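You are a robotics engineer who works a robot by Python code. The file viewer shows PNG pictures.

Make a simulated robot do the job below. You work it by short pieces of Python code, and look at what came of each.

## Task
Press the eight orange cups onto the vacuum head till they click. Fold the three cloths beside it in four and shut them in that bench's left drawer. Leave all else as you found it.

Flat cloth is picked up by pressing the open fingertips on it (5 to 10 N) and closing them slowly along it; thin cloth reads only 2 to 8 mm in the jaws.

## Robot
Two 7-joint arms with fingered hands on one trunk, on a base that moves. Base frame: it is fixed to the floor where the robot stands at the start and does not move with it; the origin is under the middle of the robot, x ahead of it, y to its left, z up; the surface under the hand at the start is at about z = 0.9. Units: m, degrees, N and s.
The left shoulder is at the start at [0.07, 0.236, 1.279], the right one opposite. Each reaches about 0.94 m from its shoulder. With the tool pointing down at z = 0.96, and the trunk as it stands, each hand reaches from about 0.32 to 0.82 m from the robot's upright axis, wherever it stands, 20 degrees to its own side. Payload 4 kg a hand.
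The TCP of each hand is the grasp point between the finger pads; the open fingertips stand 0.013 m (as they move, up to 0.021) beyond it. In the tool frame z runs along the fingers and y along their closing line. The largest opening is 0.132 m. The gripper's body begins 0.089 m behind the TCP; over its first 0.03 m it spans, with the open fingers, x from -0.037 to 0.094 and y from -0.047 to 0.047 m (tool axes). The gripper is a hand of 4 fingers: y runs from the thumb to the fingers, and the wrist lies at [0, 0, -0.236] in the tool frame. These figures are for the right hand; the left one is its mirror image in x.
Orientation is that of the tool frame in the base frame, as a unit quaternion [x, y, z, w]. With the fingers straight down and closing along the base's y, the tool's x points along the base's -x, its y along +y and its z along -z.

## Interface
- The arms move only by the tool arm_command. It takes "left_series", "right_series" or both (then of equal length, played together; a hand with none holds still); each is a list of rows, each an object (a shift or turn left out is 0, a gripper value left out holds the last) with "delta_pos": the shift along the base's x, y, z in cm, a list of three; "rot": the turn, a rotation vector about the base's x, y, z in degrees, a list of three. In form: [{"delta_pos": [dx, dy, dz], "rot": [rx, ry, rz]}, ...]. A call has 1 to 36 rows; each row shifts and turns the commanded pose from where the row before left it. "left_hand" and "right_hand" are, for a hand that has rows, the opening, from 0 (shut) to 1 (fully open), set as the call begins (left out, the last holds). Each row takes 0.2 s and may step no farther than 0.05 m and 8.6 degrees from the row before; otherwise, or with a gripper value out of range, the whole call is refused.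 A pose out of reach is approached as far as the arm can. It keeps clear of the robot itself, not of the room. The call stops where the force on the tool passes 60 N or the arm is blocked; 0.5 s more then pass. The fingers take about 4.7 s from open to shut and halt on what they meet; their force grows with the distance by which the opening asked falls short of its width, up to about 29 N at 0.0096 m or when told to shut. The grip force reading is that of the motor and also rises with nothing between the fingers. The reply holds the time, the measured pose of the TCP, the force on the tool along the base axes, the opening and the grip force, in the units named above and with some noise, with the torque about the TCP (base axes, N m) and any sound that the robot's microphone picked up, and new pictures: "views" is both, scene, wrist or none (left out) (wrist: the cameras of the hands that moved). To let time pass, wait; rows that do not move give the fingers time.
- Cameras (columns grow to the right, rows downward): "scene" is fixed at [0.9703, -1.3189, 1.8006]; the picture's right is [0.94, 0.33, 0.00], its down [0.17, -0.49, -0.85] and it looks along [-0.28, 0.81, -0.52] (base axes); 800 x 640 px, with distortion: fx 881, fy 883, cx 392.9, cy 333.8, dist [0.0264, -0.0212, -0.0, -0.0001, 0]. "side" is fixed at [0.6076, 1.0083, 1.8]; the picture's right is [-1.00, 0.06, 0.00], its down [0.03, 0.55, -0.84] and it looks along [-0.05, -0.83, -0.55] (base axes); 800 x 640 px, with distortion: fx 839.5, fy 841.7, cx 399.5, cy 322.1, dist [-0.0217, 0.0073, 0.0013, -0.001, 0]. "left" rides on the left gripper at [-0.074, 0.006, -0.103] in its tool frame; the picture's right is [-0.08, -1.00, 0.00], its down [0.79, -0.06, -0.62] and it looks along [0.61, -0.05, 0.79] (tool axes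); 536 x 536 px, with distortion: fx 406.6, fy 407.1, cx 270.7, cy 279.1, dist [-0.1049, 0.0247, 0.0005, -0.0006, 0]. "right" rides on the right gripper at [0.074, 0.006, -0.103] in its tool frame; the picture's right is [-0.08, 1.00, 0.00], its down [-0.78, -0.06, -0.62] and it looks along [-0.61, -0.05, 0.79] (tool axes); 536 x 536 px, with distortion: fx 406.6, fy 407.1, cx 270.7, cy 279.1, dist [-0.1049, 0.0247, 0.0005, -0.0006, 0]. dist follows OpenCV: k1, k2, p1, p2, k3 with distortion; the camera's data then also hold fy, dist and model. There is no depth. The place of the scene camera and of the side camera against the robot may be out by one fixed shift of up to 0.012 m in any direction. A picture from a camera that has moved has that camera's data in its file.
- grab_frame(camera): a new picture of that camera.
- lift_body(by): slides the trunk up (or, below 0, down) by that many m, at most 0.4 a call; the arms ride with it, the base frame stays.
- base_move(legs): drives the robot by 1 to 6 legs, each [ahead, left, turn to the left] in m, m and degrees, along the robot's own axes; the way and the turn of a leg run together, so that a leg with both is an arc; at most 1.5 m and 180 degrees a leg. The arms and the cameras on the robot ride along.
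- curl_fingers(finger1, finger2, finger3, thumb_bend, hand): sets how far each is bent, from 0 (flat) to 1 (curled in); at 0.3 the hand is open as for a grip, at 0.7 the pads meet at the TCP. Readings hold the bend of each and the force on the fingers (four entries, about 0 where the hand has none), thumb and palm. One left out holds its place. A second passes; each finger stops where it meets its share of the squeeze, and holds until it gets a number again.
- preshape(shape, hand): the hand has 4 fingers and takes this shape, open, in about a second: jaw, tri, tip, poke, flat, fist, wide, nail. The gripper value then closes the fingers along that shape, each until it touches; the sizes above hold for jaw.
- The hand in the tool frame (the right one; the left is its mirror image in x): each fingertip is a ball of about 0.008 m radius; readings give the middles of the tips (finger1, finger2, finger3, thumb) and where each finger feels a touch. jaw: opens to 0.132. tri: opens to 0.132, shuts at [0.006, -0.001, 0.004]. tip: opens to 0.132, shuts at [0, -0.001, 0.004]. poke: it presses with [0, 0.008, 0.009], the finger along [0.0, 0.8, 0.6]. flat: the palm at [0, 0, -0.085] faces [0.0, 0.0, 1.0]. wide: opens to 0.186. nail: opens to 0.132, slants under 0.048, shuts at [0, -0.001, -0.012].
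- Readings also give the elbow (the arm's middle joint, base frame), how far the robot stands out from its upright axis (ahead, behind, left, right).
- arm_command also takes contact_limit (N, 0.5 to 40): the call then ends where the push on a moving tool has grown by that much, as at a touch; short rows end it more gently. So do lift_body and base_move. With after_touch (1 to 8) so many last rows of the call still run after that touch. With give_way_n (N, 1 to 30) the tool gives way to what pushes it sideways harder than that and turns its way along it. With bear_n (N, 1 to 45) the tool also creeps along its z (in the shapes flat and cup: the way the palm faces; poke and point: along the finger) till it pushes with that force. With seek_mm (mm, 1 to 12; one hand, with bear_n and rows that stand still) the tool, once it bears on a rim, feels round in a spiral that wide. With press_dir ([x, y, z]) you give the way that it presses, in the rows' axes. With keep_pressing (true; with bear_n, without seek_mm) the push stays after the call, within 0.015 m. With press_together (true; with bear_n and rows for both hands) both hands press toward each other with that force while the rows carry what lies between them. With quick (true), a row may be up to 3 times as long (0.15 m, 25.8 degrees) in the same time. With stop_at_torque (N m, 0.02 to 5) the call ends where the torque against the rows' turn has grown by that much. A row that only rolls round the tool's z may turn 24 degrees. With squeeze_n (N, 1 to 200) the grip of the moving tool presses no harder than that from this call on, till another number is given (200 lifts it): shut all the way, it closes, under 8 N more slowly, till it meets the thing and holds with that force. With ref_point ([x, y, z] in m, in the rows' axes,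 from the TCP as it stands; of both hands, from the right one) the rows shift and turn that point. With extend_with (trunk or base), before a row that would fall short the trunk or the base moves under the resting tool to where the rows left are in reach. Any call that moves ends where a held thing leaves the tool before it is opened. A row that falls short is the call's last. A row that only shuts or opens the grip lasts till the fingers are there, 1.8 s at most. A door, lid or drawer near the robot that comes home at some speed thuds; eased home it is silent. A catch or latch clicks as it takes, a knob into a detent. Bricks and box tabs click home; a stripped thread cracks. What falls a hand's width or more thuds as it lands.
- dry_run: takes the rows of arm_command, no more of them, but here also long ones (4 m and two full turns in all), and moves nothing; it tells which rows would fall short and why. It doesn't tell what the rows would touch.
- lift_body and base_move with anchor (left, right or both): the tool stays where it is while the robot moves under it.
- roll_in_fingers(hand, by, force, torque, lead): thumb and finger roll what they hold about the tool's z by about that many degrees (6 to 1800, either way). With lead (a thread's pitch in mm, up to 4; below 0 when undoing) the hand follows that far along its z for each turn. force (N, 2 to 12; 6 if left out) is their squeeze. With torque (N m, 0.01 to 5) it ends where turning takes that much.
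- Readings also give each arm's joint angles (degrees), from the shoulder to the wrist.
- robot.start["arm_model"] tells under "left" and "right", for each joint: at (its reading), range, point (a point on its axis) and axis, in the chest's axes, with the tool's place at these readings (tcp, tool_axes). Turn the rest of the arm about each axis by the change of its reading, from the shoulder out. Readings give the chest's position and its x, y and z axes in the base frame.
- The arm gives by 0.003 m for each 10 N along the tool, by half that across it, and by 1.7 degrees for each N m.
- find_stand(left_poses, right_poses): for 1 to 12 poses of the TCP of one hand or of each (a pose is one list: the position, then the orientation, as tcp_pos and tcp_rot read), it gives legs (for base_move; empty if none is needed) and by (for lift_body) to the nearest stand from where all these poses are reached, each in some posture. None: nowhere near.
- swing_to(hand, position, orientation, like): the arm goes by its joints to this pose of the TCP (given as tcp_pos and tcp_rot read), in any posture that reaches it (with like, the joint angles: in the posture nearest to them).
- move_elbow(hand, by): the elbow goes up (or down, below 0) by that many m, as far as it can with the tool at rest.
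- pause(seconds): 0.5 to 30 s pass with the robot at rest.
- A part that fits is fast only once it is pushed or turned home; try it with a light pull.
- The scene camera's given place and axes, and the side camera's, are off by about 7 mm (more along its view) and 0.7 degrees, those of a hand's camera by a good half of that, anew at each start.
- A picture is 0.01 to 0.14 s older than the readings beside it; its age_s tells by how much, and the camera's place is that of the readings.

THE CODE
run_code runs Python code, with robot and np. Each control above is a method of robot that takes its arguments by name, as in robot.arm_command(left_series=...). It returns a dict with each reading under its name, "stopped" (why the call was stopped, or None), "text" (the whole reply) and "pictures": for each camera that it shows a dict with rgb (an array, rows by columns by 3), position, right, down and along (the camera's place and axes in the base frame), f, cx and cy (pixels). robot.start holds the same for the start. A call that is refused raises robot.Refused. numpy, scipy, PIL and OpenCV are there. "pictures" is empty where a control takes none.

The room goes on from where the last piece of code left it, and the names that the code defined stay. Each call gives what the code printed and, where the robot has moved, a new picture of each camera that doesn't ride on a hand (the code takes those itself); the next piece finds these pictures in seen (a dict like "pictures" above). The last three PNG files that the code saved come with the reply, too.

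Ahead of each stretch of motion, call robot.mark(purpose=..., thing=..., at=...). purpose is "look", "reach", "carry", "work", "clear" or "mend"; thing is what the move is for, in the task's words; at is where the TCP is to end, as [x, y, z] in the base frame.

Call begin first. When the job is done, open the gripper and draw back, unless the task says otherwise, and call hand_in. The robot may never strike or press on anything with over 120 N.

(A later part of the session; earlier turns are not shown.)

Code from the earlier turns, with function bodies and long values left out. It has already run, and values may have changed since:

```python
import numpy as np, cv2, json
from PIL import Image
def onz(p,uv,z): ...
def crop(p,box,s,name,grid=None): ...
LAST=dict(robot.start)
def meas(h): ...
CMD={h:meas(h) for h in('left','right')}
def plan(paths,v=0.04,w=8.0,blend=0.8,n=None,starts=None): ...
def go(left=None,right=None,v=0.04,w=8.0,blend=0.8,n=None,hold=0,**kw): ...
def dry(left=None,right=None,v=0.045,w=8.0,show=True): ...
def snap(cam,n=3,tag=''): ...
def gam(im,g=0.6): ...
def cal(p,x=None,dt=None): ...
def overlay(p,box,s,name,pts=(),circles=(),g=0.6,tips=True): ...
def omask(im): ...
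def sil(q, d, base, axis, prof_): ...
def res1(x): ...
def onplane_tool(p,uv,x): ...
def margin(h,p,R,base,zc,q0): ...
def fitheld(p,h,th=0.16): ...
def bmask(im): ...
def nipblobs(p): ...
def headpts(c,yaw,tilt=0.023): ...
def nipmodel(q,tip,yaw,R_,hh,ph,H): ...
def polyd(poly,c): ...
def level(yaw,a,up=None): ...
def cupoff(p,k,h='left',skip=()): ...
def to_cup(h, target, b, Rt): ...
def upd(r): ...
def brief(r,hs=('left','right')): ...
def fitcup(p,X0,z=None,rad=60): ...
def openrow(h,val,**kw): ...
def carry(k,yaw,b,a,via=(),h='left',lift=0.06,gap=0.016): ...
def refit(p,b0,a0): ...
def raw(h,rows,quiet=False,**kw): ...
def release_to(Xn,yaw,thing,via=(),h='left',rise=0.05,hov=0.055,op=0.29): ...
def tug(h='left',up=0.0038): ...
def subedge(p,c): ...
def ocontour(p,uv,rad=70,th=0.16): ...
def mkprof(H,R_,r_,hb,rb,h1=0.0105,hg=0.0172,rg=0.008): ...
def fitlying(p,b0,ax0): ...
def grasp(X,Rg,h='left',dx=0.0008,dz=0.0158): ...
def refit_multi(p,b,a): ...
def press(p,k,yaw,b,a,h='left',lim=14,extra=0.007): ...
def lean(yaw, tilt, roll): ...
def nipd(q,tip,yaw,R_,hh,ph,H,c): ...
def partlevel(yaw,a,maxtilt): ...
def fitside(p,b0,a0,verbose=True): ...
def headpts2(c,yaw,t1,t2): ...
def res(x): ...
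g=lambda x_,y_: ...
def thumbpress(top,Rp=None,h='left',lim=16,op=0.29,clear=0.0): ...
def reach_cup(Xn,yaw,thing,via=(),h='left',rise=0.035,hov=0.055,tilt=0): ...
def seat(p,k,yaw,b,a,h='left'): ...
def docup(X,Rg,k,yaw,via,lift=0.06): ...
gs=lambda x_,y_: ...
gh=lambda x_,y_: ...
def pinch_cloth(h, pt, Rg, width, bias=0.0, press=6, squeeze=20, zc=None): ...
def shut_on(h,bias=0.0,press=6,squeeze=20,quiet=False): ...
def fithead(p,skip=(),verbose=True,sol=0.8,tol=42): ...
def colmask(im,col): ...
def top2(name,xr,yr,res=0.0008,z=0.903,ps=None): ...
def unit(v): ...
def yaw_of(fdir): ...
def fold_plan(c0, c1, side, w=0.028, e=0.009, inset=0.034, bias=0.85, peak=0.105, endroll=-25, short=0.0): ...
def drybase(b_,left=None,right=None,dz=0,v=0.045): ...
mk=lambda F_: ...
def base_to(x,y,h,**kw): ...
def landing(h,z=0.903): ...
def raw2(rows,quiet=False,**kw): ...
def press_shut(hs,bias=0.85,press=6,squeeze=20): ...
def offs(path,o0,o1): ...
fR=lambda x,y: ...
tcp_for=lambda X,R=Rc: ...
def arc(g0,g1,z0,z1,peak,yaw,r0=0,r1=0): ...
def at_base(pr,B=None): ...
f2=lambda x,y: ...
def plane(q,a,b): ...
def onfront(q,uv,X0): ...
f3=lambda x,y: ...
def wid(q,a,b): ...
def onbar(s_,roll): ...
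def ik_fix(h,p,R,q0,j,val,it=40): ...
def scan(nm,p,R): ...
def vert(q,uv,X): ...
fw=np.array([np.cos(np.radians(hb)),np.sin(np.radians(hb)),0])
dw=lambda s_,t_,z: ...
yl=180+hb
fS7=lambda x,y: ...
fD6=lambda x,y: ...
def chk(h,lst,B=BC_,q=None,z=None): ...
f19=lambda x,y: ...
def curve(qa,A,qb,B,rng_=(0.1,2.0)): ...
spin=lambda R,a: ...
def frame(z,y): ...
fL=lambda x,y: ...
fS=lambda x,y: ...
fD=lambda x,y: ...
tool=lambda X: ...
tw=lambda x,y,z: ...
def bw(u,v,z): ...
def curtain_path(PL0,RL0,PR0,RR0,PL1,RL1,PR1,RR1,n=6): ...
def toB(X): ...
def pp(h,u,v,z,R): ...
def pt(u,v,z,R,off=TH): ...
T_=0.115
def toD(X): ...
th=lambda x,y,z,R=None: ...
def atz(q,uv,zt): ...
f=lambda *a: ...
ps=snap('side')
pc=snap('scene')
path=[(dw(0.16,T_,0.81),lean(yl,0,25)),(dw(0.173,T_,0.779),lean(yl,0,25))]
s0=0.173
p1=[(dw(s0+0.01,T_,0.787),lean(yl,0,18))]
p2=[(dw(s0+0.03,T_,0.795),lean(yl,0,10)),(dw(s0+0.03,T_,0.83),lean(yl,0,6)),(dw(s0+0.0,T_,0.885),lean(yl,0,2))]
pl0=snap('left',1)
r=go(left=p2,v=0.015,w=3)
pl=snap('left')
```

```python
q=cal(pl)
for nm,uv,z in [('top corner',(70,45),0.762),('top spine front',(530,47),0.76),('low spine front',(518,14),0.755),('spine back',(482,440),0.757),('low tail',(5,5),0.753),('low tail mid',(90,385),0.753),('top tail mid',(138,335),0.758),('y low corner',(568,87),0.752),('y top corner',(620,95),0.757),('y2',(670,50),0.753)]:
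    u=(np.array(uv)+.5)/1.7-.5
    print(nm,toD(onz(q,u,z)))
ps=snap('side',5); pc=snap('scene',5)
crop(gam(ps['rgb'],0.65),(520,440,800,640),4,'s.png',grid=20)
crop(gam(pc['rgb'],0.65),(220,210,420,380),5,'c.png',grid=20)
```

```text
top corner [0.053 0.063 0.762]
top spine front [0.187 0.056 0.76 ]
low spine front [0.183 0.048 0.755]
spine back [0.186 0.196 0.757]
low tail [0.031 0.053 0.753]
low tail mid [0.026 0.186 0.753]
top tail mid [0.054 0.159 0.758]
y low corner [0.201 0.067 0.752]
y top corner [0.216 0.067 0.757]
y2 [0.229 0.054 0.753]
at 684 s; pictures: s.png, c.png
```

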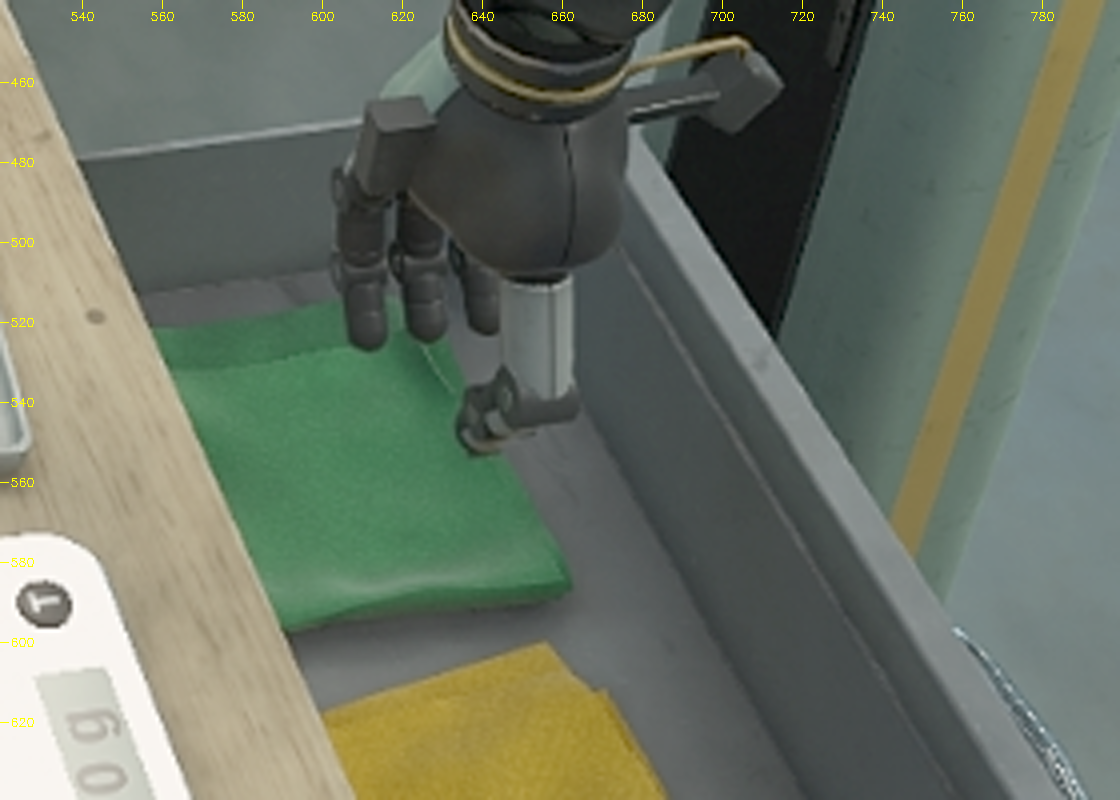

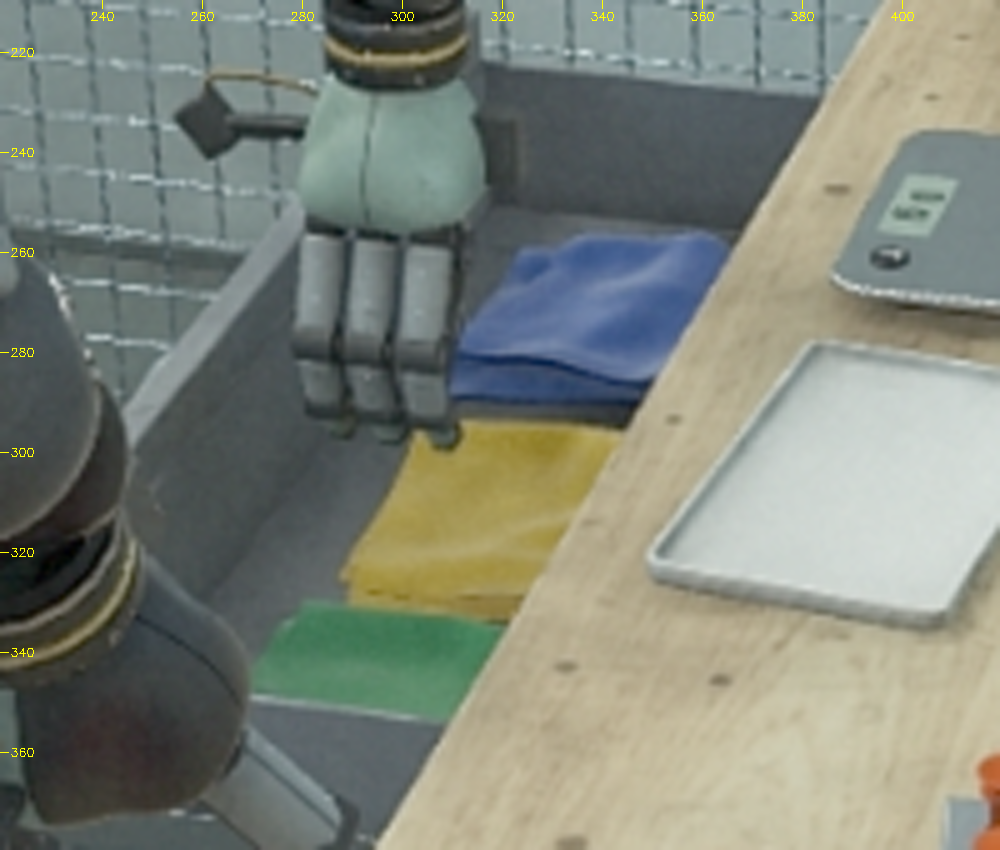

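```python
qs=cal(ps)
for nm,uv,z in [('handle end',(759,597),0.80),('handle',(776,618),0.80),('handle2',(786,634),0.80),('front top outer',(750,578),0.857),('front top outer2',(778,636),0.857),('front top inner',(764,638),0.857),('bench edge',(595,639),0.901),('bench edge',(540,479),0.901)]:
    print(nm,toD(onz(qs,uv,z)))
print(LAST['left_fingertips'],LAST['left_shape'])
tipL=np.array(max(LAST['left_fingertips'],key=lambda a:a[0]))
def pushpose(s,tface,zc_,tilt):
    R=lean(yl,tilt,0); c=dw(s,tface-0.008,zc_)
    return (c-R.apply(tipL),R)
TF=-0.016
appr=[(dw(0.16,0.03,0.905),lean(yl,12,0)),(dw(0.15,-0.065,0.895),lean(yl,22,0)),pushpose(0.125,TF-0.025,0.81,28)]
push=[pushpose(0.125,TF+0.0,0.805,30),pushpose(0.125,TF+0.14,0.80,48),pushpose(0.125,TF+0.24,0.795,62),pushpose(0.125,TF+0.305,0.795,62)]
for p,R in appr+push: print(toD(p))
r=dry(left=appr+push)
print(robot.start['arm_model']['left'] if False else [j.get('range') for j in robot.start['arm_model']['left']['joints']] if 'joints' in robot.start['arm_model']['left'] else robot.start['arm_model']['left'].keys())
Bn=LAST['robot x, y, heading']; print(Bn,[k for k in LAST if 'chest' in k])
```

```text
handle end [ 0.256 -0.057  0.8  ]
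handle [ 0.294 -0.063  0.8  ]
handle2 [ 0.32  -0.062  0.8  ]
front top outer [ 0.264 -0.025  0.857]
front top outer2 [ 0.357 -0.013  0.857]
front top inner [0.356 0.007 0.857]
bench edge [0.348 0.241 0.901]
bench edge [0.067 0.222 0.901]
[[-0.0228, 0.0238, 0.005], [0.0004, 0.0238, 0.0054], [0.0228, 0.0243, 0.0045], [0.0013, -0.0261, 0.0041]] jaw
[0.16  0.03  0.905]
[ 0.15  -0.065  0.895]
[ 0.149 -0.071  0.803]
[ 0.149 -0.046  0.797]
[0.149 0.097 0.786]
[0.149 0.201 0.777]
[0.149 0.266 0.777]
DRY: every row is in reach
left fingertips at the last pose, as now bent (base frame): [[0.366, 0.174, 0.752], [0.377, 0.176, 0.772], [0.388, 0.177, 0.792], [0.371, 0.225, 0.773]]
dict_keys(['at', 'range', 'point', 'axis', 'slides', 'tcp', 'tool_axes'])
[-0.0078, -0.1288, 5.8] ['chest position', 'chest axes']
at 684 s; pictures: scene, side
```

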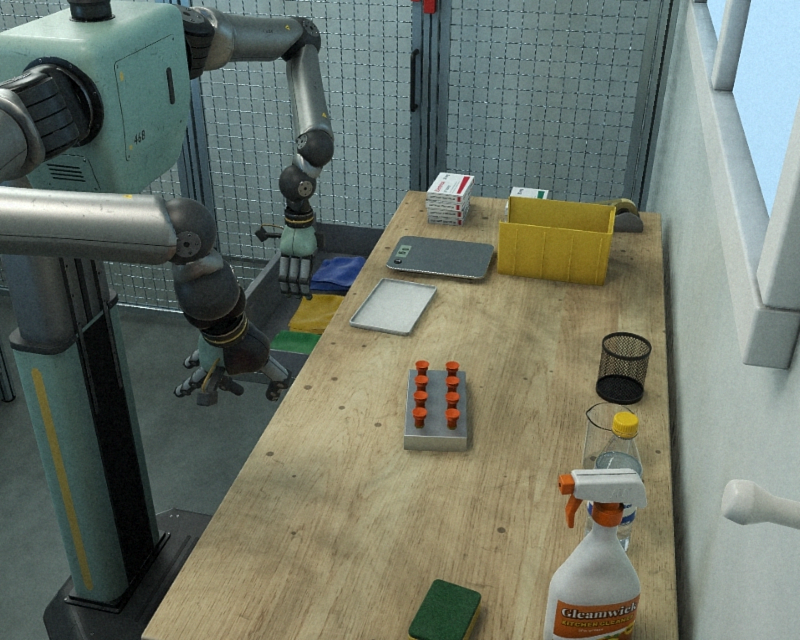

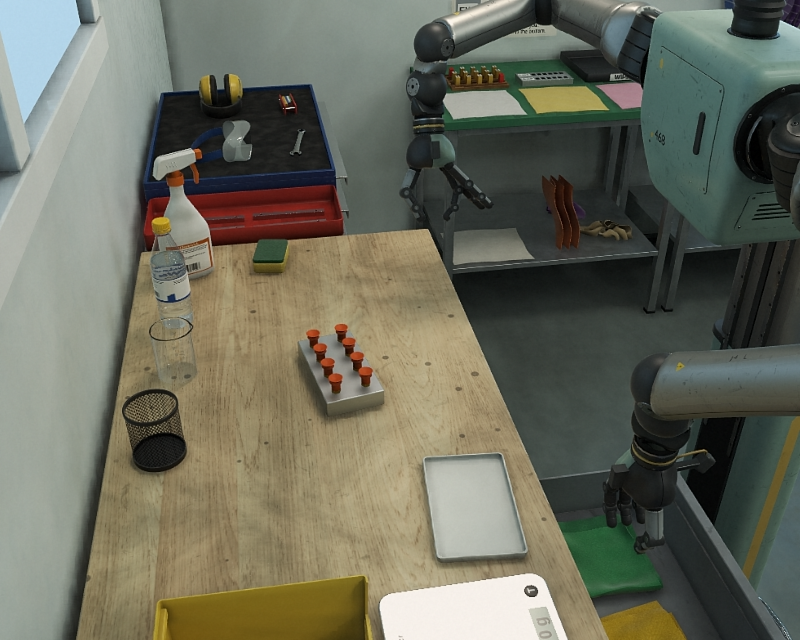

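```python
print(LAST['chest position'], robot.start['arm_model']['left']['range'])
chk('left',[(str(i),p,R) for i,(p,R) in enumerate(appr+push)],B=tuple(Bn),z=LAST['chest position'][2])
```

```text
[-0.0051, -0.1268, 1.4048] [[-66.0, 170.0], [-23.0, 147.0], [-147.0, 147.0], [2.0, 144.0], [-84.0, 84.0], [-115.0, 115.0], [-172.0, 172.0]]
left 0 0 [24, 86, -104, 144, 3, -57, -2]
left 1 6 [-33, 70, -86, 138, 72, -35, -62]
left 2 22 [-36, 60, -77, 116, 62, -27, -51]
left 3 24 [-35, 59, -74, 115, 60, -27, -51]
left 4 29 [-29, 51, -62, 105, 55, -17, -51]
left 5 34 [-24, 40, -53, 91, 50, -4, -50]
left 6 42 [-18, 38, -49, 89, 42, -7, -50]
at 684 s; pictures: none, as the robot has not moved
```

```python
nest=np.array([0.0115,0,0.013])
def hpose(tbar,tilt,s=0.312,z=0.801):
    R=lean(yl,tilt,0); return (dw(s,tbar,z)-R.apply(nest),R)
TB=-0.056
appr=[(dw(0.25,0.03,0.895),lean(yl,12,0)),(dw(0.305,-0.10,0.885),lean(yl,26,0)),hpose(TB-0.04,35,z=0.803)]
push=[hpose(TB,38),hpose(TB+0.14,48),hpose(TB+0.265,57),hpose(TB+0.31,57)]
for p,R in appr+push: print(toD(p))
r=dry(left=appr+push)
chk('left',[(str(i),p,R) for i,(p,R) in enumerate(appr+push)],B=tuple(Bn),z=LAST['chest position'][2])
P=plan({'left':appr},0.03,5)['left']
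for p,R in P:
    tips=[toD(p+R.apply(t)) for t in LAST['left_fingertips']]
    print(toD(p),'low tip z',round(min(t[2] for t in tips)-0.008,3),'fore t',round(max(t[1] for t in tips)+0.008,3))
```

```text
[0.25  0.03  0.895]
[ 0.305 -0.1    0.885]
[ 0.312 -0.113  0.807]
[ 0.312 -0.073  0.804]
[0.312 0.067 0.801]
[0.312 0.192 0.798]
[0.312 0.237 0.798]
DRY: every row is in reach
left fingertips at the last pose, as now bent (base frame): [[0.318, 0.333, 0.774], [0.331, 0.335, 0.794], [0.343, 0.336, 0.813], [0.324, 0.384, 0.794]]
left 0 8 [28, 98, -106, 136, 0, -39, -2]
left 1 18 [-18, 88, -108, 120, 66, -15, -29]
left 2 16 [-38, 71, -83, 97, 68, -8, -25]
left 3 18 [-38, 71, -78, 98, 66, -8, -26]
left 4 26 [-29, 70, -70, 97, 58, -8, -26]
left 5 34 [-20, 64, -61, 90, 50, -6, -26]
left 6 41 [-16, 63, -58, 89, 43, -7, -26]
[0.18  0.107 0.886] low tip z 0.873 fore t 0.138
[0.195 0.091 0.888] low tip z 0.874 fore t 0.122
[0.215 0.068 0.89 ] low tip z 0.875 fore t 0.1
[0.235 0.046 0.893] low tip z 0.876 fore t 0.078
[0.252 0.022 0.894] low tip z 0.876 fore t 0.053
[ 0.265 -0.005  0.892] low tip z 0.873 fore t 0.026
[ 0.276 -0.032  0.89 ] low tip z 0.87 fore t -0.001
[ 0.288 -0.06   0.888] low tip z 0.867 fore t -0.029
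[ 0.299 -0.086  0.884] low tip z 0.862 fore t -0.056
[ 0.306 -0.102  0.868] low tip z 0.845 fore t -0.072
[ 0.309 -0.108  0.839] low tip z 0.815 fore t -0.078
[ 0.311 -0.111  0.817] low tip z 0.793 fore t -0.082
[ 0.312 -0.113  0.807] low tip z 0.782 fore t -0.084
at 684 s; pictures: scene, side
```

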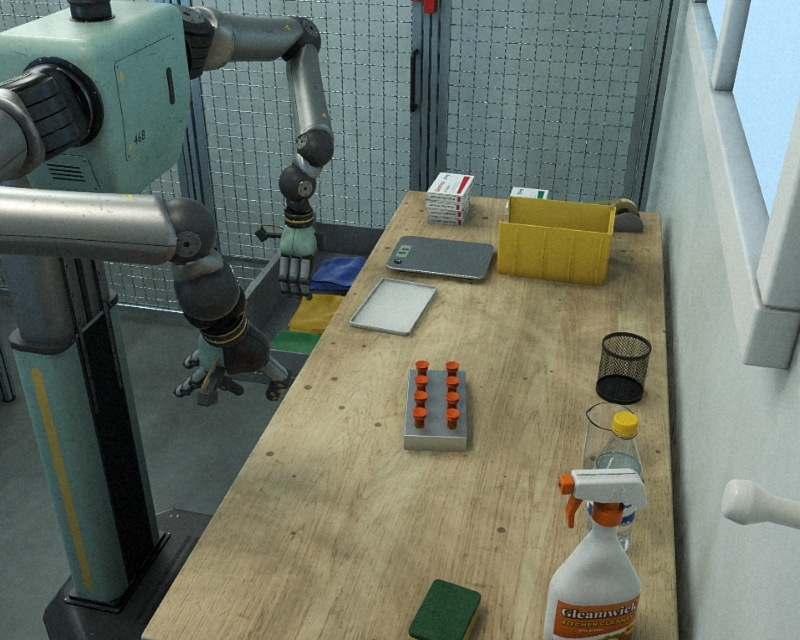

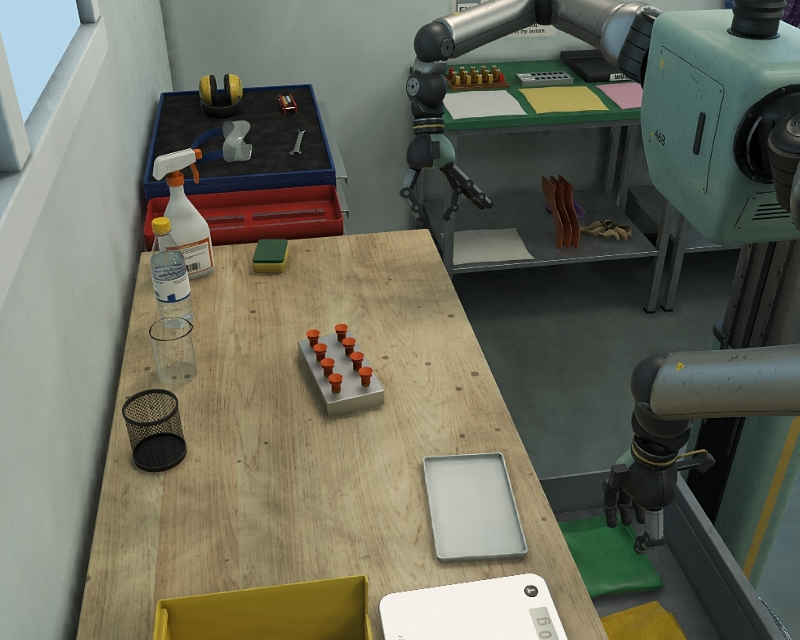

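```python
appr=[(dw(0.25,0.03,0.908),lean(yl,12,0)),(dw(0.305,-0.105,0.90),lean(yl,26,0)),hpose(TB-0.04,35,z=0.803)]
r=dry(left=appr); assert 'every row' in r['text']
robot.mark(purpose='reach',thing="left drawer's handle",at=[round(float(x),3) for x in appr[-1][0]])
r=go(left=appr,v=0.028,w=5)
pl=snap('left'); ps=snap('side')
overlay(pl,(0,0,536,536),1.7,'l.png',g=0.7,pts=[dw(s,TB,0.801) for s in (0.24,0.276,0.312,0.348,0.384)])
print(toD(meas('left')[0]))
```

```text
DRY: every row is in reach
left fingertips at the last pose, as now bent (base frame): [[-0.037, 0.296, 0.787], [-0.019, 0.298, 0.801], [0.0, 0.3, 0.814], [-0.025, 0.348, 0.801]]
left pos [-0.0245  0.322   0.8049] err mm [ 1.1 -1.9  2.2] dR 0.4 F [-0.8, 0.4, -0.2] w 0.0318 g 0.0 ff [0.0, 0.1, 0.1, 0.0, 0.1, 0.0] q [-20, 70, -108, 95, 75, -13, -21]
  t 687.6 stopped None 
[ 0.314 -0.114  0.805]
at 688 s; pictures: scene, side, l.png
```

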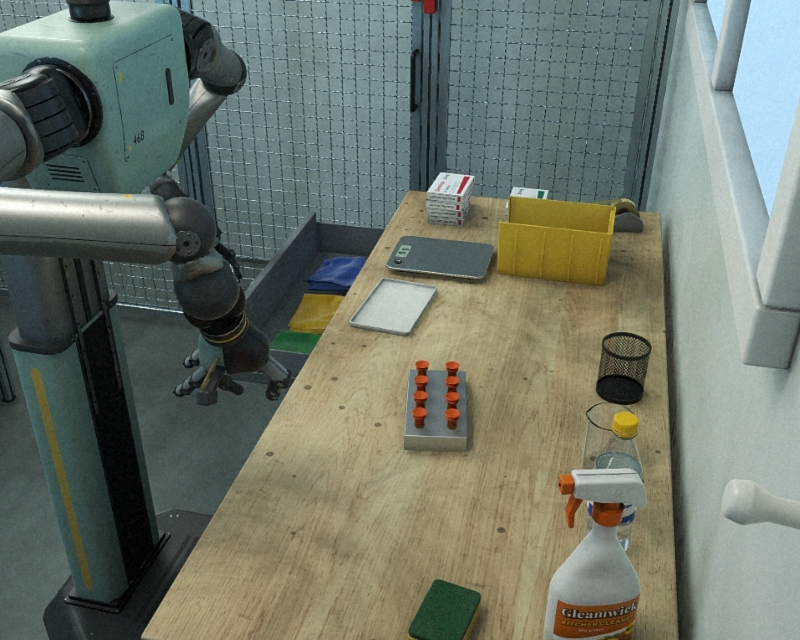

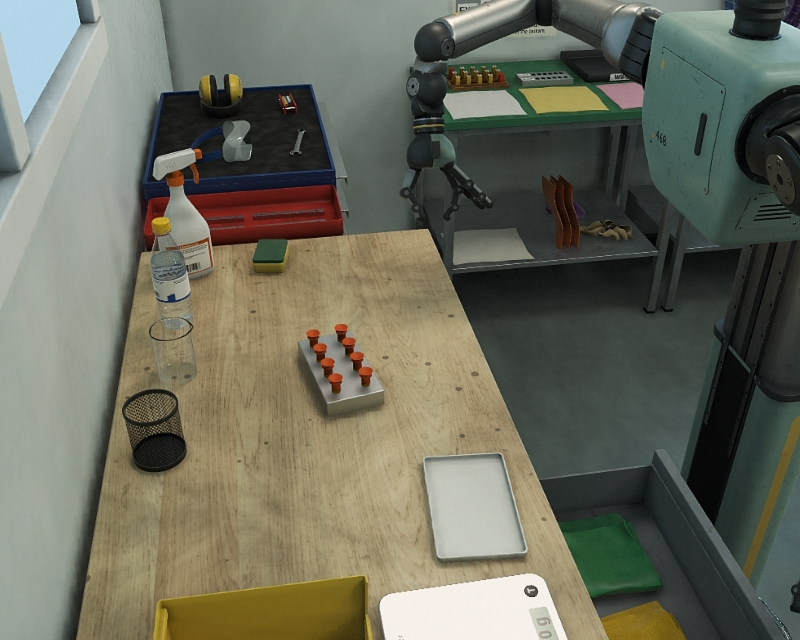

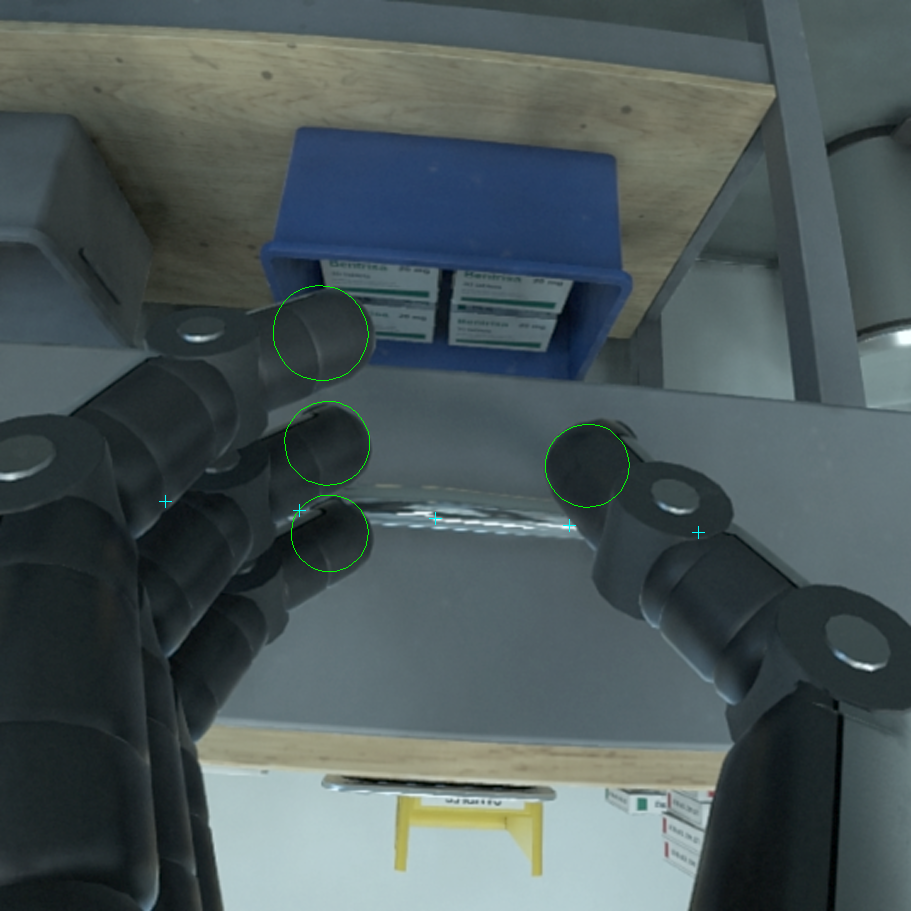

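```python
push=[hpose(TB,38,z=0.802),hpose(TB+0.14,48,z=0.802),hpose(TB+0.262,57,z=0.802)]
r=dry(left=push); assert 'every row' in r['text']
robot.mark(purpose='work',thing='left drawer',at=[round(float(x),3) for x in hpose(TB+0.297,57)[0]])
r=go(left=push,v=0.014,w=3)
print(r['text'][:900])
pl=snap('left')
overlay(pl,(0,0,536,536),1.7,'l.png',g=0.7)
print(toD(meas('left')[0]))
```

```text
DRY: every row is in reach
left fingertips at the last pose, as now bent (base frame): [[0.27, 0.328, 0.775], [0.283, 0.33, 0.794], [0.295, 0.331, 0.814], [0.277, 0.379, 0.795]]
left pos [0.2734 0.3528 0.796 ] err mm [ 3.4 -1.6  3.4] dR 0.3 F [-5.8, 1.9, -3.5] w 0.033 g 0.0 ff [0.0, 1.4, 0.0, 0.1, 4.3, 0.0] q [1, 66, -92, 88, 61, -12, -18]
  t 693.0 stopped None 
t: 693.0
left_tcp_pos: [0.2734, 0.3528, 0.796]
left_tcp_rot: [0.878, 0.047, 0.475, -0.023]
left_ft_force: [-5.8, 1.9, -3.5]
left_moment: [-0.12, -0.17, -0.07]
left_width: 0.033
left_grip_force: 0.0
left_shape: jaw
left_bend: [0.6, 0.6, 0.61, 0.6]
left_finger forces: [0.0, 1.4, 0.0, 0.1, 4.3, 0.0]
left_fingertips: [[-0.0228, 0.0238, 0.005], [0.0004, 0.0238, 0.0054], [0.0228, 0.0243, 0.0045], [0.0002, -0.0264, 0.003]]
left_touch: [-, [0.0063, 0.0233, 0.0088], -, [0.0056, -0.0278, 0.0114]]
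left_joint angles: [0.6, 66.0, -92.5, 88.1, 60.8, -12.3, -18.2]
left_elbow: [0.0089, 0.418, 1.2351]
right_tcp_pos: [0.4435, -0.4266, 1.0807]
right_tcp_rot: [0.727, -0.652, -0.16, -0.144]
right_ft_force: [-0.7, -0.3, 0.6]
right_moment: [0.01, -0.09, -0.05]
right_width: 0.0354
right_grip_force: 0.1
right_shape: tip
right_bend: [0.02, 0.6, 0.0, 0.6]
right_finger forces: [0.0, 0.0, 0.1, 0.1, 0.0, 0.1]
right_f
[0.314 0.186 0.796]
at 693 s; pictures: scene, side, l.png
```

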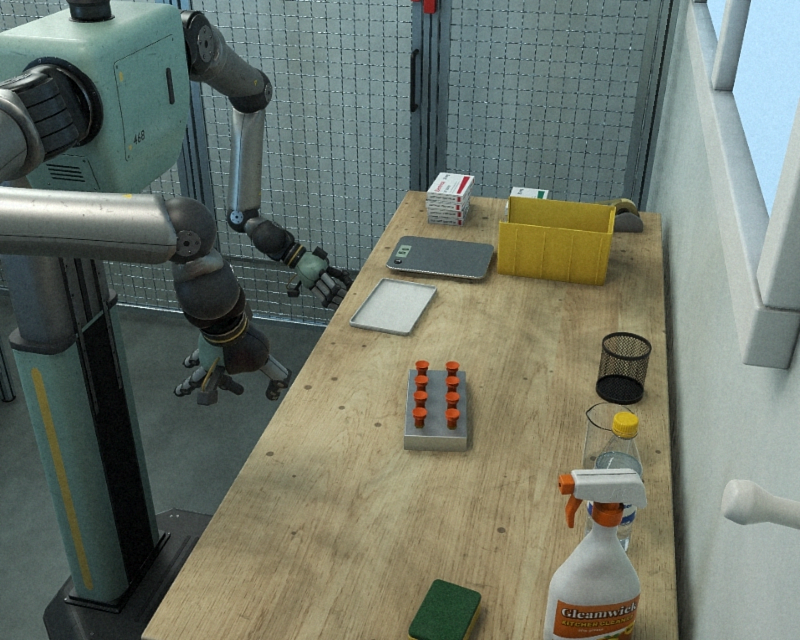

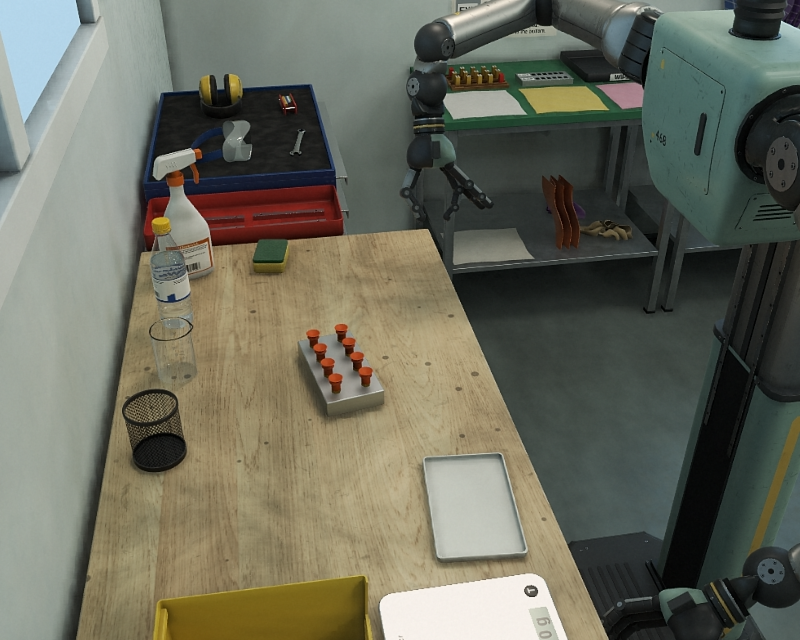

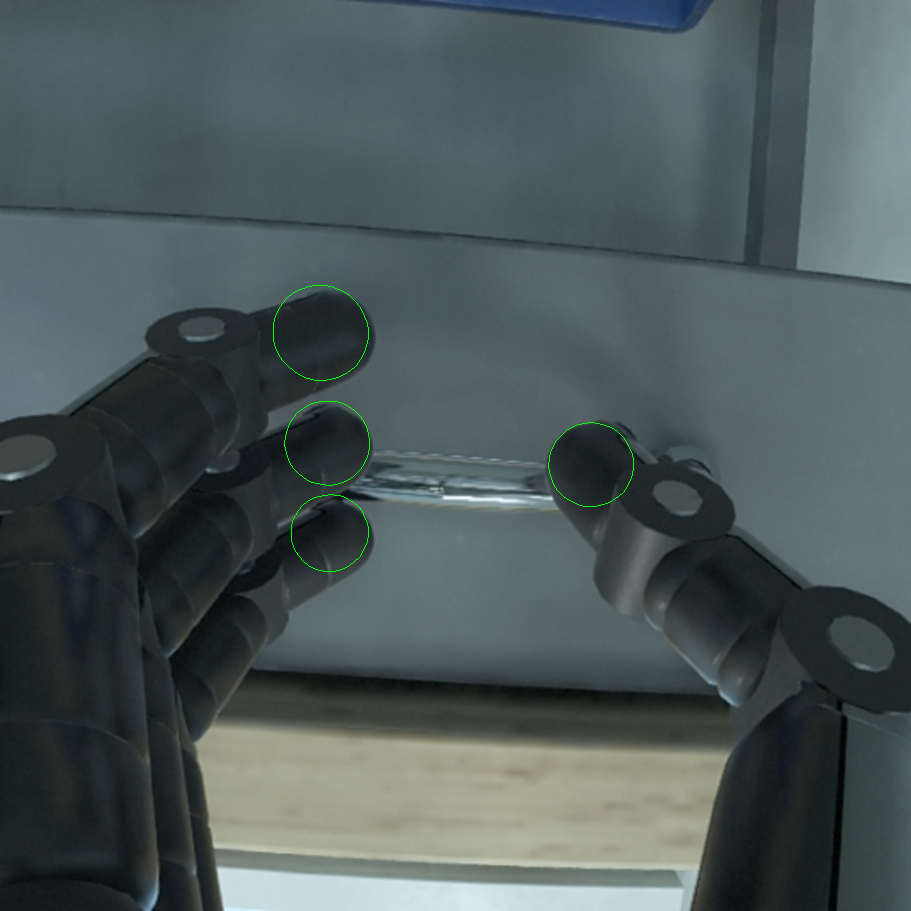

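```python
rows=[{'delta_pos':(fw*0.3+np.array([0,0,0.012])).tolist()} for _ in range(18)]
r=robot.dry_run(left_series=rows); assert 'every row' in r['text']
r=raw('left',rows,contact_limit=10)
print([l for l in r['text'].split('\n') if not l.startswith(('right','left_j','left_b'))])
pl=snap('left')
overlay(pl,(0,0,536,536),1.7,'l.png',g=0.7)
print(toD(meas('left')[0]))
```

```text
left pos [0.3106 0.3558 0.7965] err mm [0. 0. 0.] dR 0.0 F [-2.9, 0.2, -1.7] w 0.0312 g 0.0 ff [0.0, 0.8, 0.1, 0.0, 3.1, 0.0] q [6, 66, -93, 88, 56, -14, -17]
  t 696.7 stopped stopped in row 16 (left hand): the force on the tool changed by as much as was asked; the commanded pose now lies on the row's line, as far along as the tool got heard: click | stopped in row 16 (left hand): the force on the tool changed by as much as was asked; the commanded pose now lies on the row's line, as far along as the tool got
['t: 696.7', 'left_tcp_pos: [0.3106, 0.3558, 0.7965]', 'left_tcp_rot: [0.879, 0.048, 0.474, -0.024]', 'left_ft_force: [-2.9, 0.2, -1.7]', 'left_moment: [-0.03, 0.06, 0.04]', 'left_width: 0.0312', 'left_grip_force: 0.0', 'left_shape: jaw', 'left_finger forces: [0.0, 0.8, 0.1, 0.0, 3.1, 0.0]', 'left_fingertips: [[-0.0228, 0.0238, 0.005], [0.0, 0.023, 0.0052], [0.0228, 0.0243, 0.0045], [0.0005, -0.0249, 0.0042]]', 'left_touch: [-, [0.0059, 0.0231, 0.0087], -, [0.0059, -0.027, 0.0103]]', 'left_elbow: [0.024, 0.4191, 1.2351]', "left joints allow a turn about the tool's z of: [160.0, -200.0]", 'trunk travel left (down, up): [-0.884, 0.056]', 'robot x, y, heading: [-0.0077, -0.1288, 5.8]', 'stands out: [0.49, 0.29, 0.61, 0.65]', 'chest position: [-0.0059, -0.1261, 1.4043]', 'chest axes: [[0.9952, 0.0978, -0.0015], [-0.0978, 0.9952, -0.0001], [0.0015, 0.0002, 1.0]]', 'heard: click', "stopped in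 row 16 (left hand): the force on the tool changed by as much as was asked; the commanded pose now lies on the row's line, as far along as the tool got"]
[0.313 0.223 0.796]
at 697 s; pictures: scene, side, l.png
```

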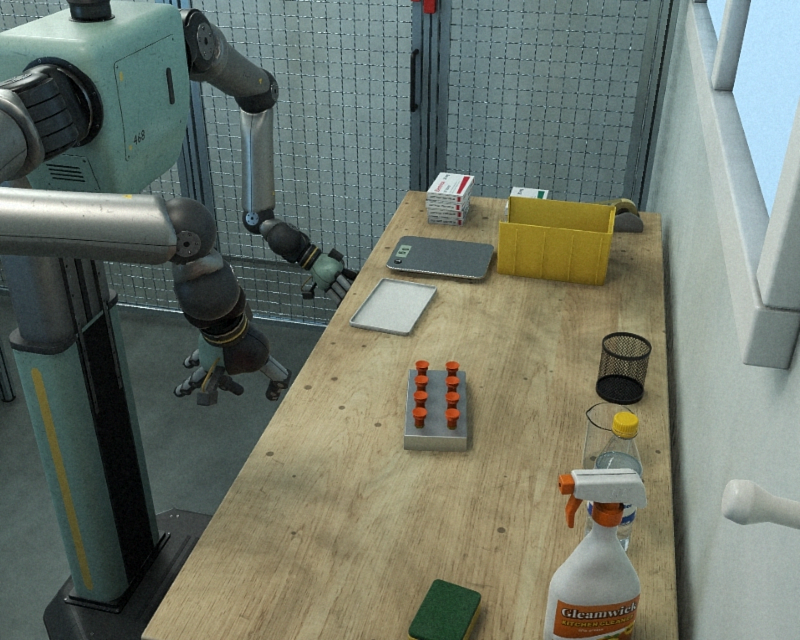

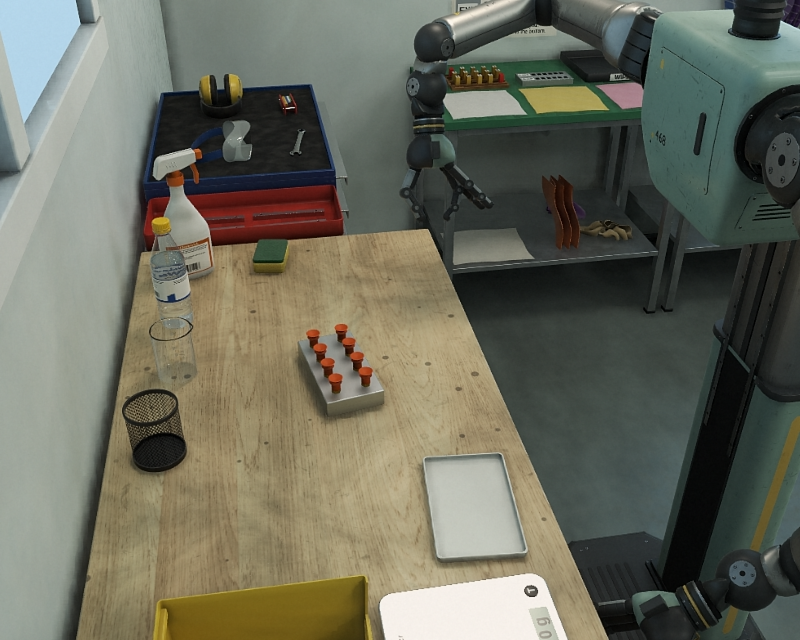

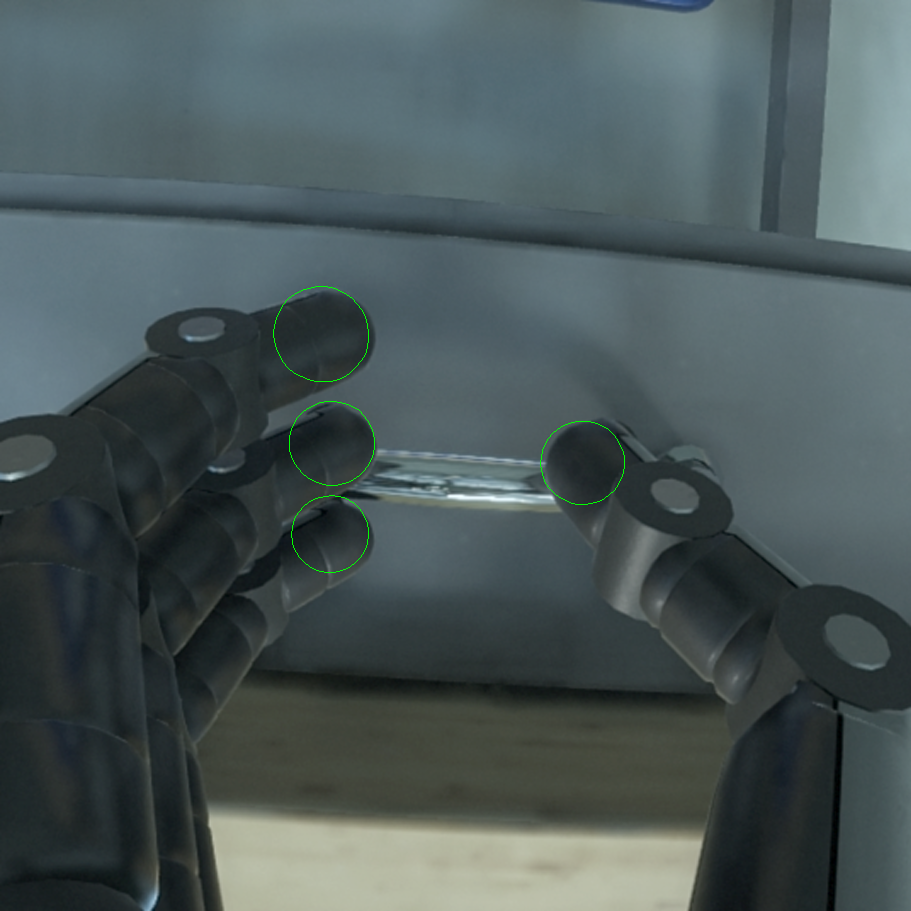

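```python
pL,RL=CMD['left']; pR,RR=CMD['right']
lp=[(pL-fw*0.06+[0,0,0.005],RL),(dw(0.312,0.10,0.90),lean(yl,45,0))]
rp=[(pR-fw*0.07+[0,0,0.03],RR)]
r=dry(left=lp,right=rp); assert 'every row' in r['text']
robot.mark(purpose='clear',thing='left drawer',at=[round(float(x),3) for x in lp[-1][0]])
r=go(left=lp,right=rp,v=0.014,w=3,left_hand=1.0,right_hand=1.0,hold=2)
print(r.get('heard'))
pl=snap('left'); ps=snap('side',5); pc=snap('scene',5)
overlay(pl,(0,0,536,536),1.7,'l.png',g=0.7,pts=[np.array([0.331,0.355,0.801])])
crop(gam(ps['rgb'],0.8),(280,300,400,430),7,'s.png')
crop(gam(pc['rgb'],0.8),(380,340,500,470),7,'c.png')
```

```text
DRY: every row is in reach
left fingertips at the last pose, as now bent (base frame): [[0.18, 0.318, 0.882], [0.196, 0.32, 0.898], [0.212, 0.321, 0.915], [0.19, 0.369, 0.899]]
right fingertips at the last pose, as now bent (base frame): [[0.277, -0.471, 1.11], [0.349, -0.436, 1.106], [0.27, -0.431, 1.131], [0.4, -0.431, 1.108]]
left pos [0.1907 0.3427 0.902 ] err mm [-2.3 -0.7 -2. ] dR 0.5 F [0.3, -0.5, -0.1] w 0.1317 g 0.1 ff [0.1, 0.0, 0.1, 0.0, 0.1, 0.1] q [-4, 89, -97, 119, 60, -16, -26]
right pos [ 0.374  -0.4345  1.1111] err mm [ 1.6 -1.  -1.1] dR 0.3 F [-0.3, -0.3, 0.4] w 0.132 g 0.0 ff [0.0, 0.0, 0.1, 0.1, 0.0, 0.0] q [110, 93, -109, 126, -77, 20, -55]
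  t 700.7 stopped None 
None
at 701 s; pictures: scene, side, l.png, s.png, c.png
```

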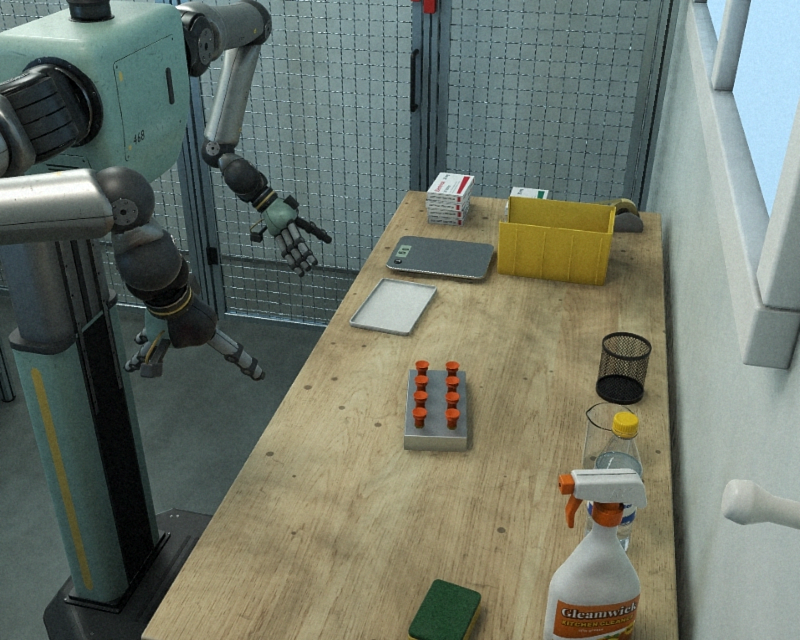

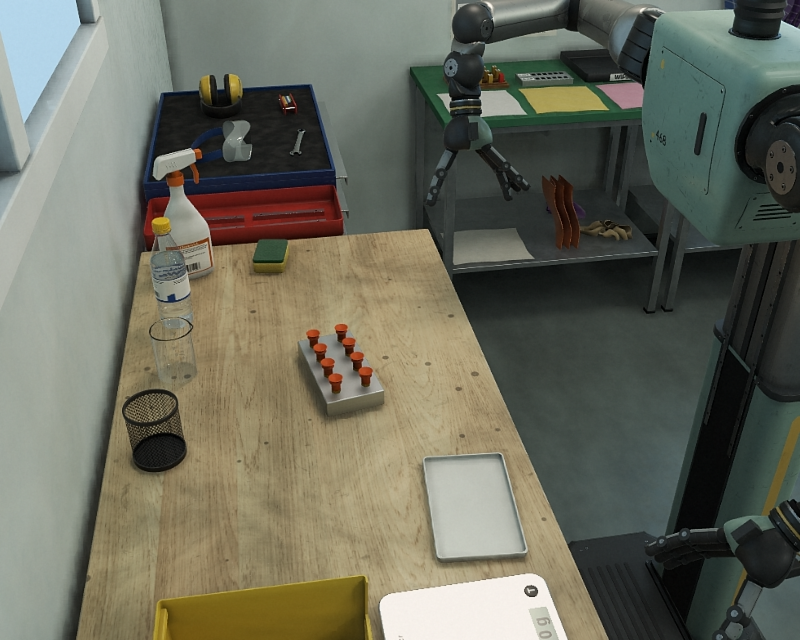

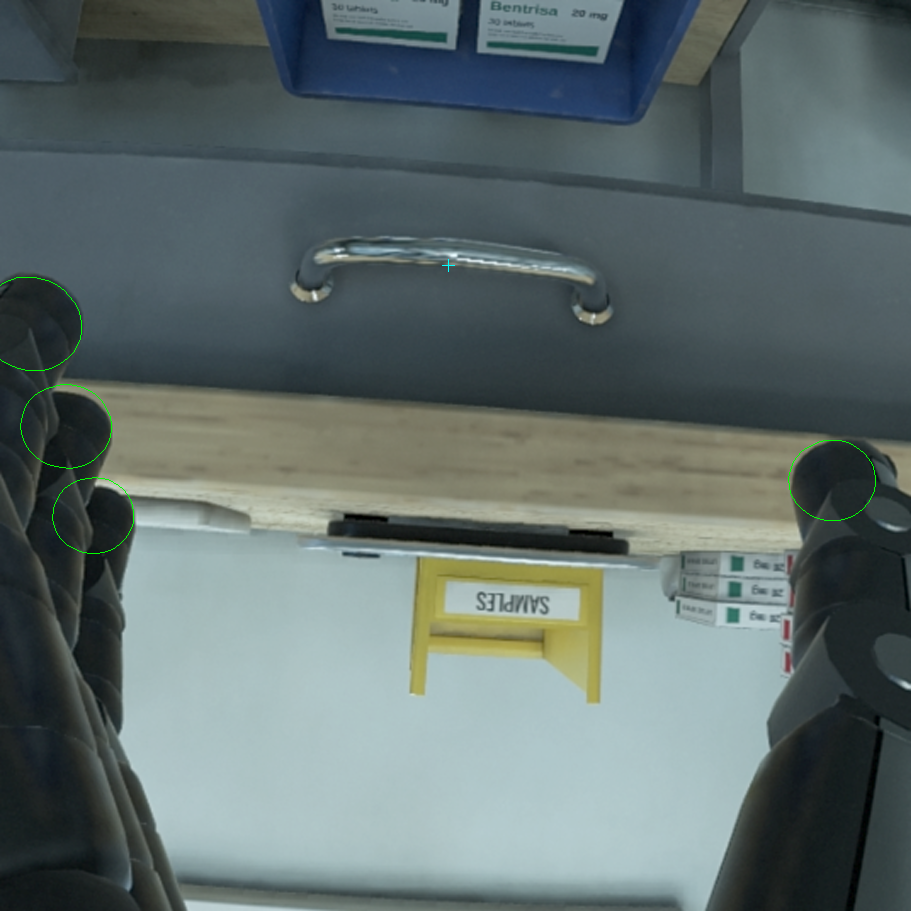

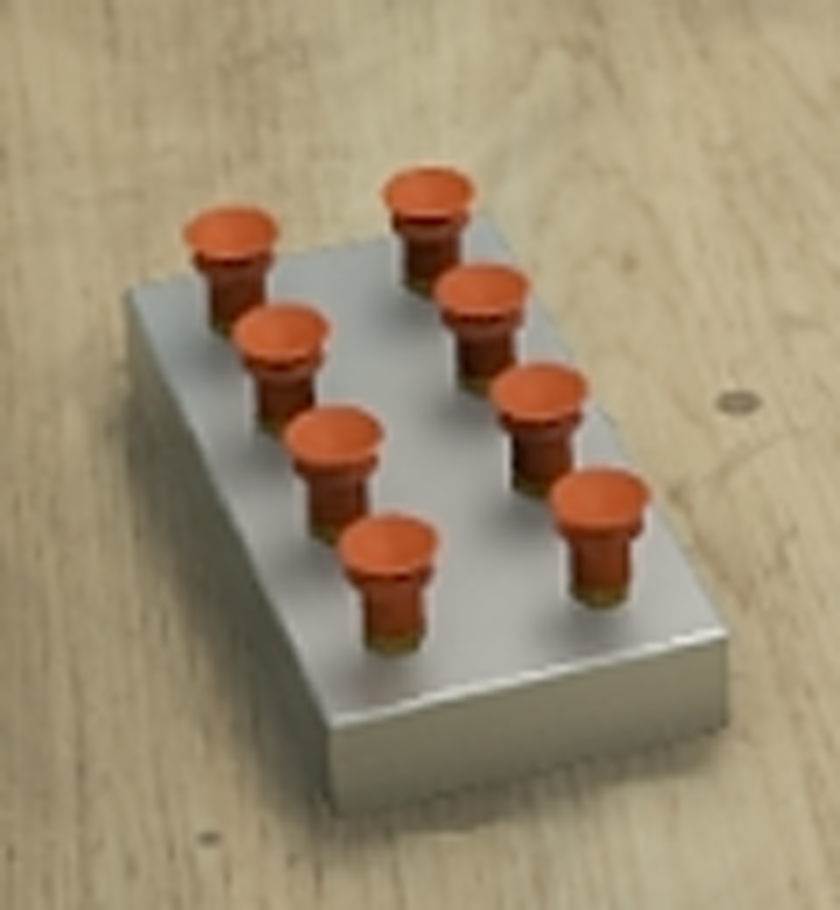

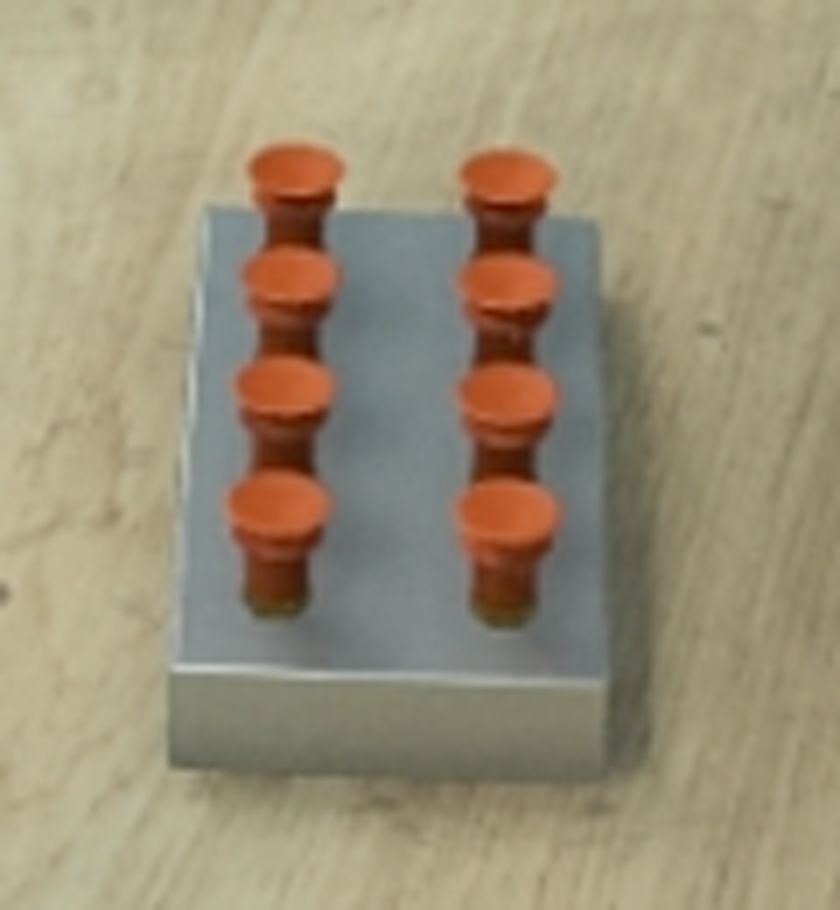

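```python
st=robot.start['pictures']; print(st.keys())
for nm,p in (('scene',pc),('side',ps)):
    a=np.asarray(st[nm]['rgb']); b=np.asarray(p['rgb']).astype(np.uint8)
    bl=((a.astype(float)+b)/2).astype(np.uint8)
    Image.fromarray(np.hstack([a,bl])).save(nm+'_cmp.png')
```

```text
dict_keys(['scene', 'right', 'left', 'side'])
at 701 s; pictures: scene_cmp.png, side_cmp.png
```

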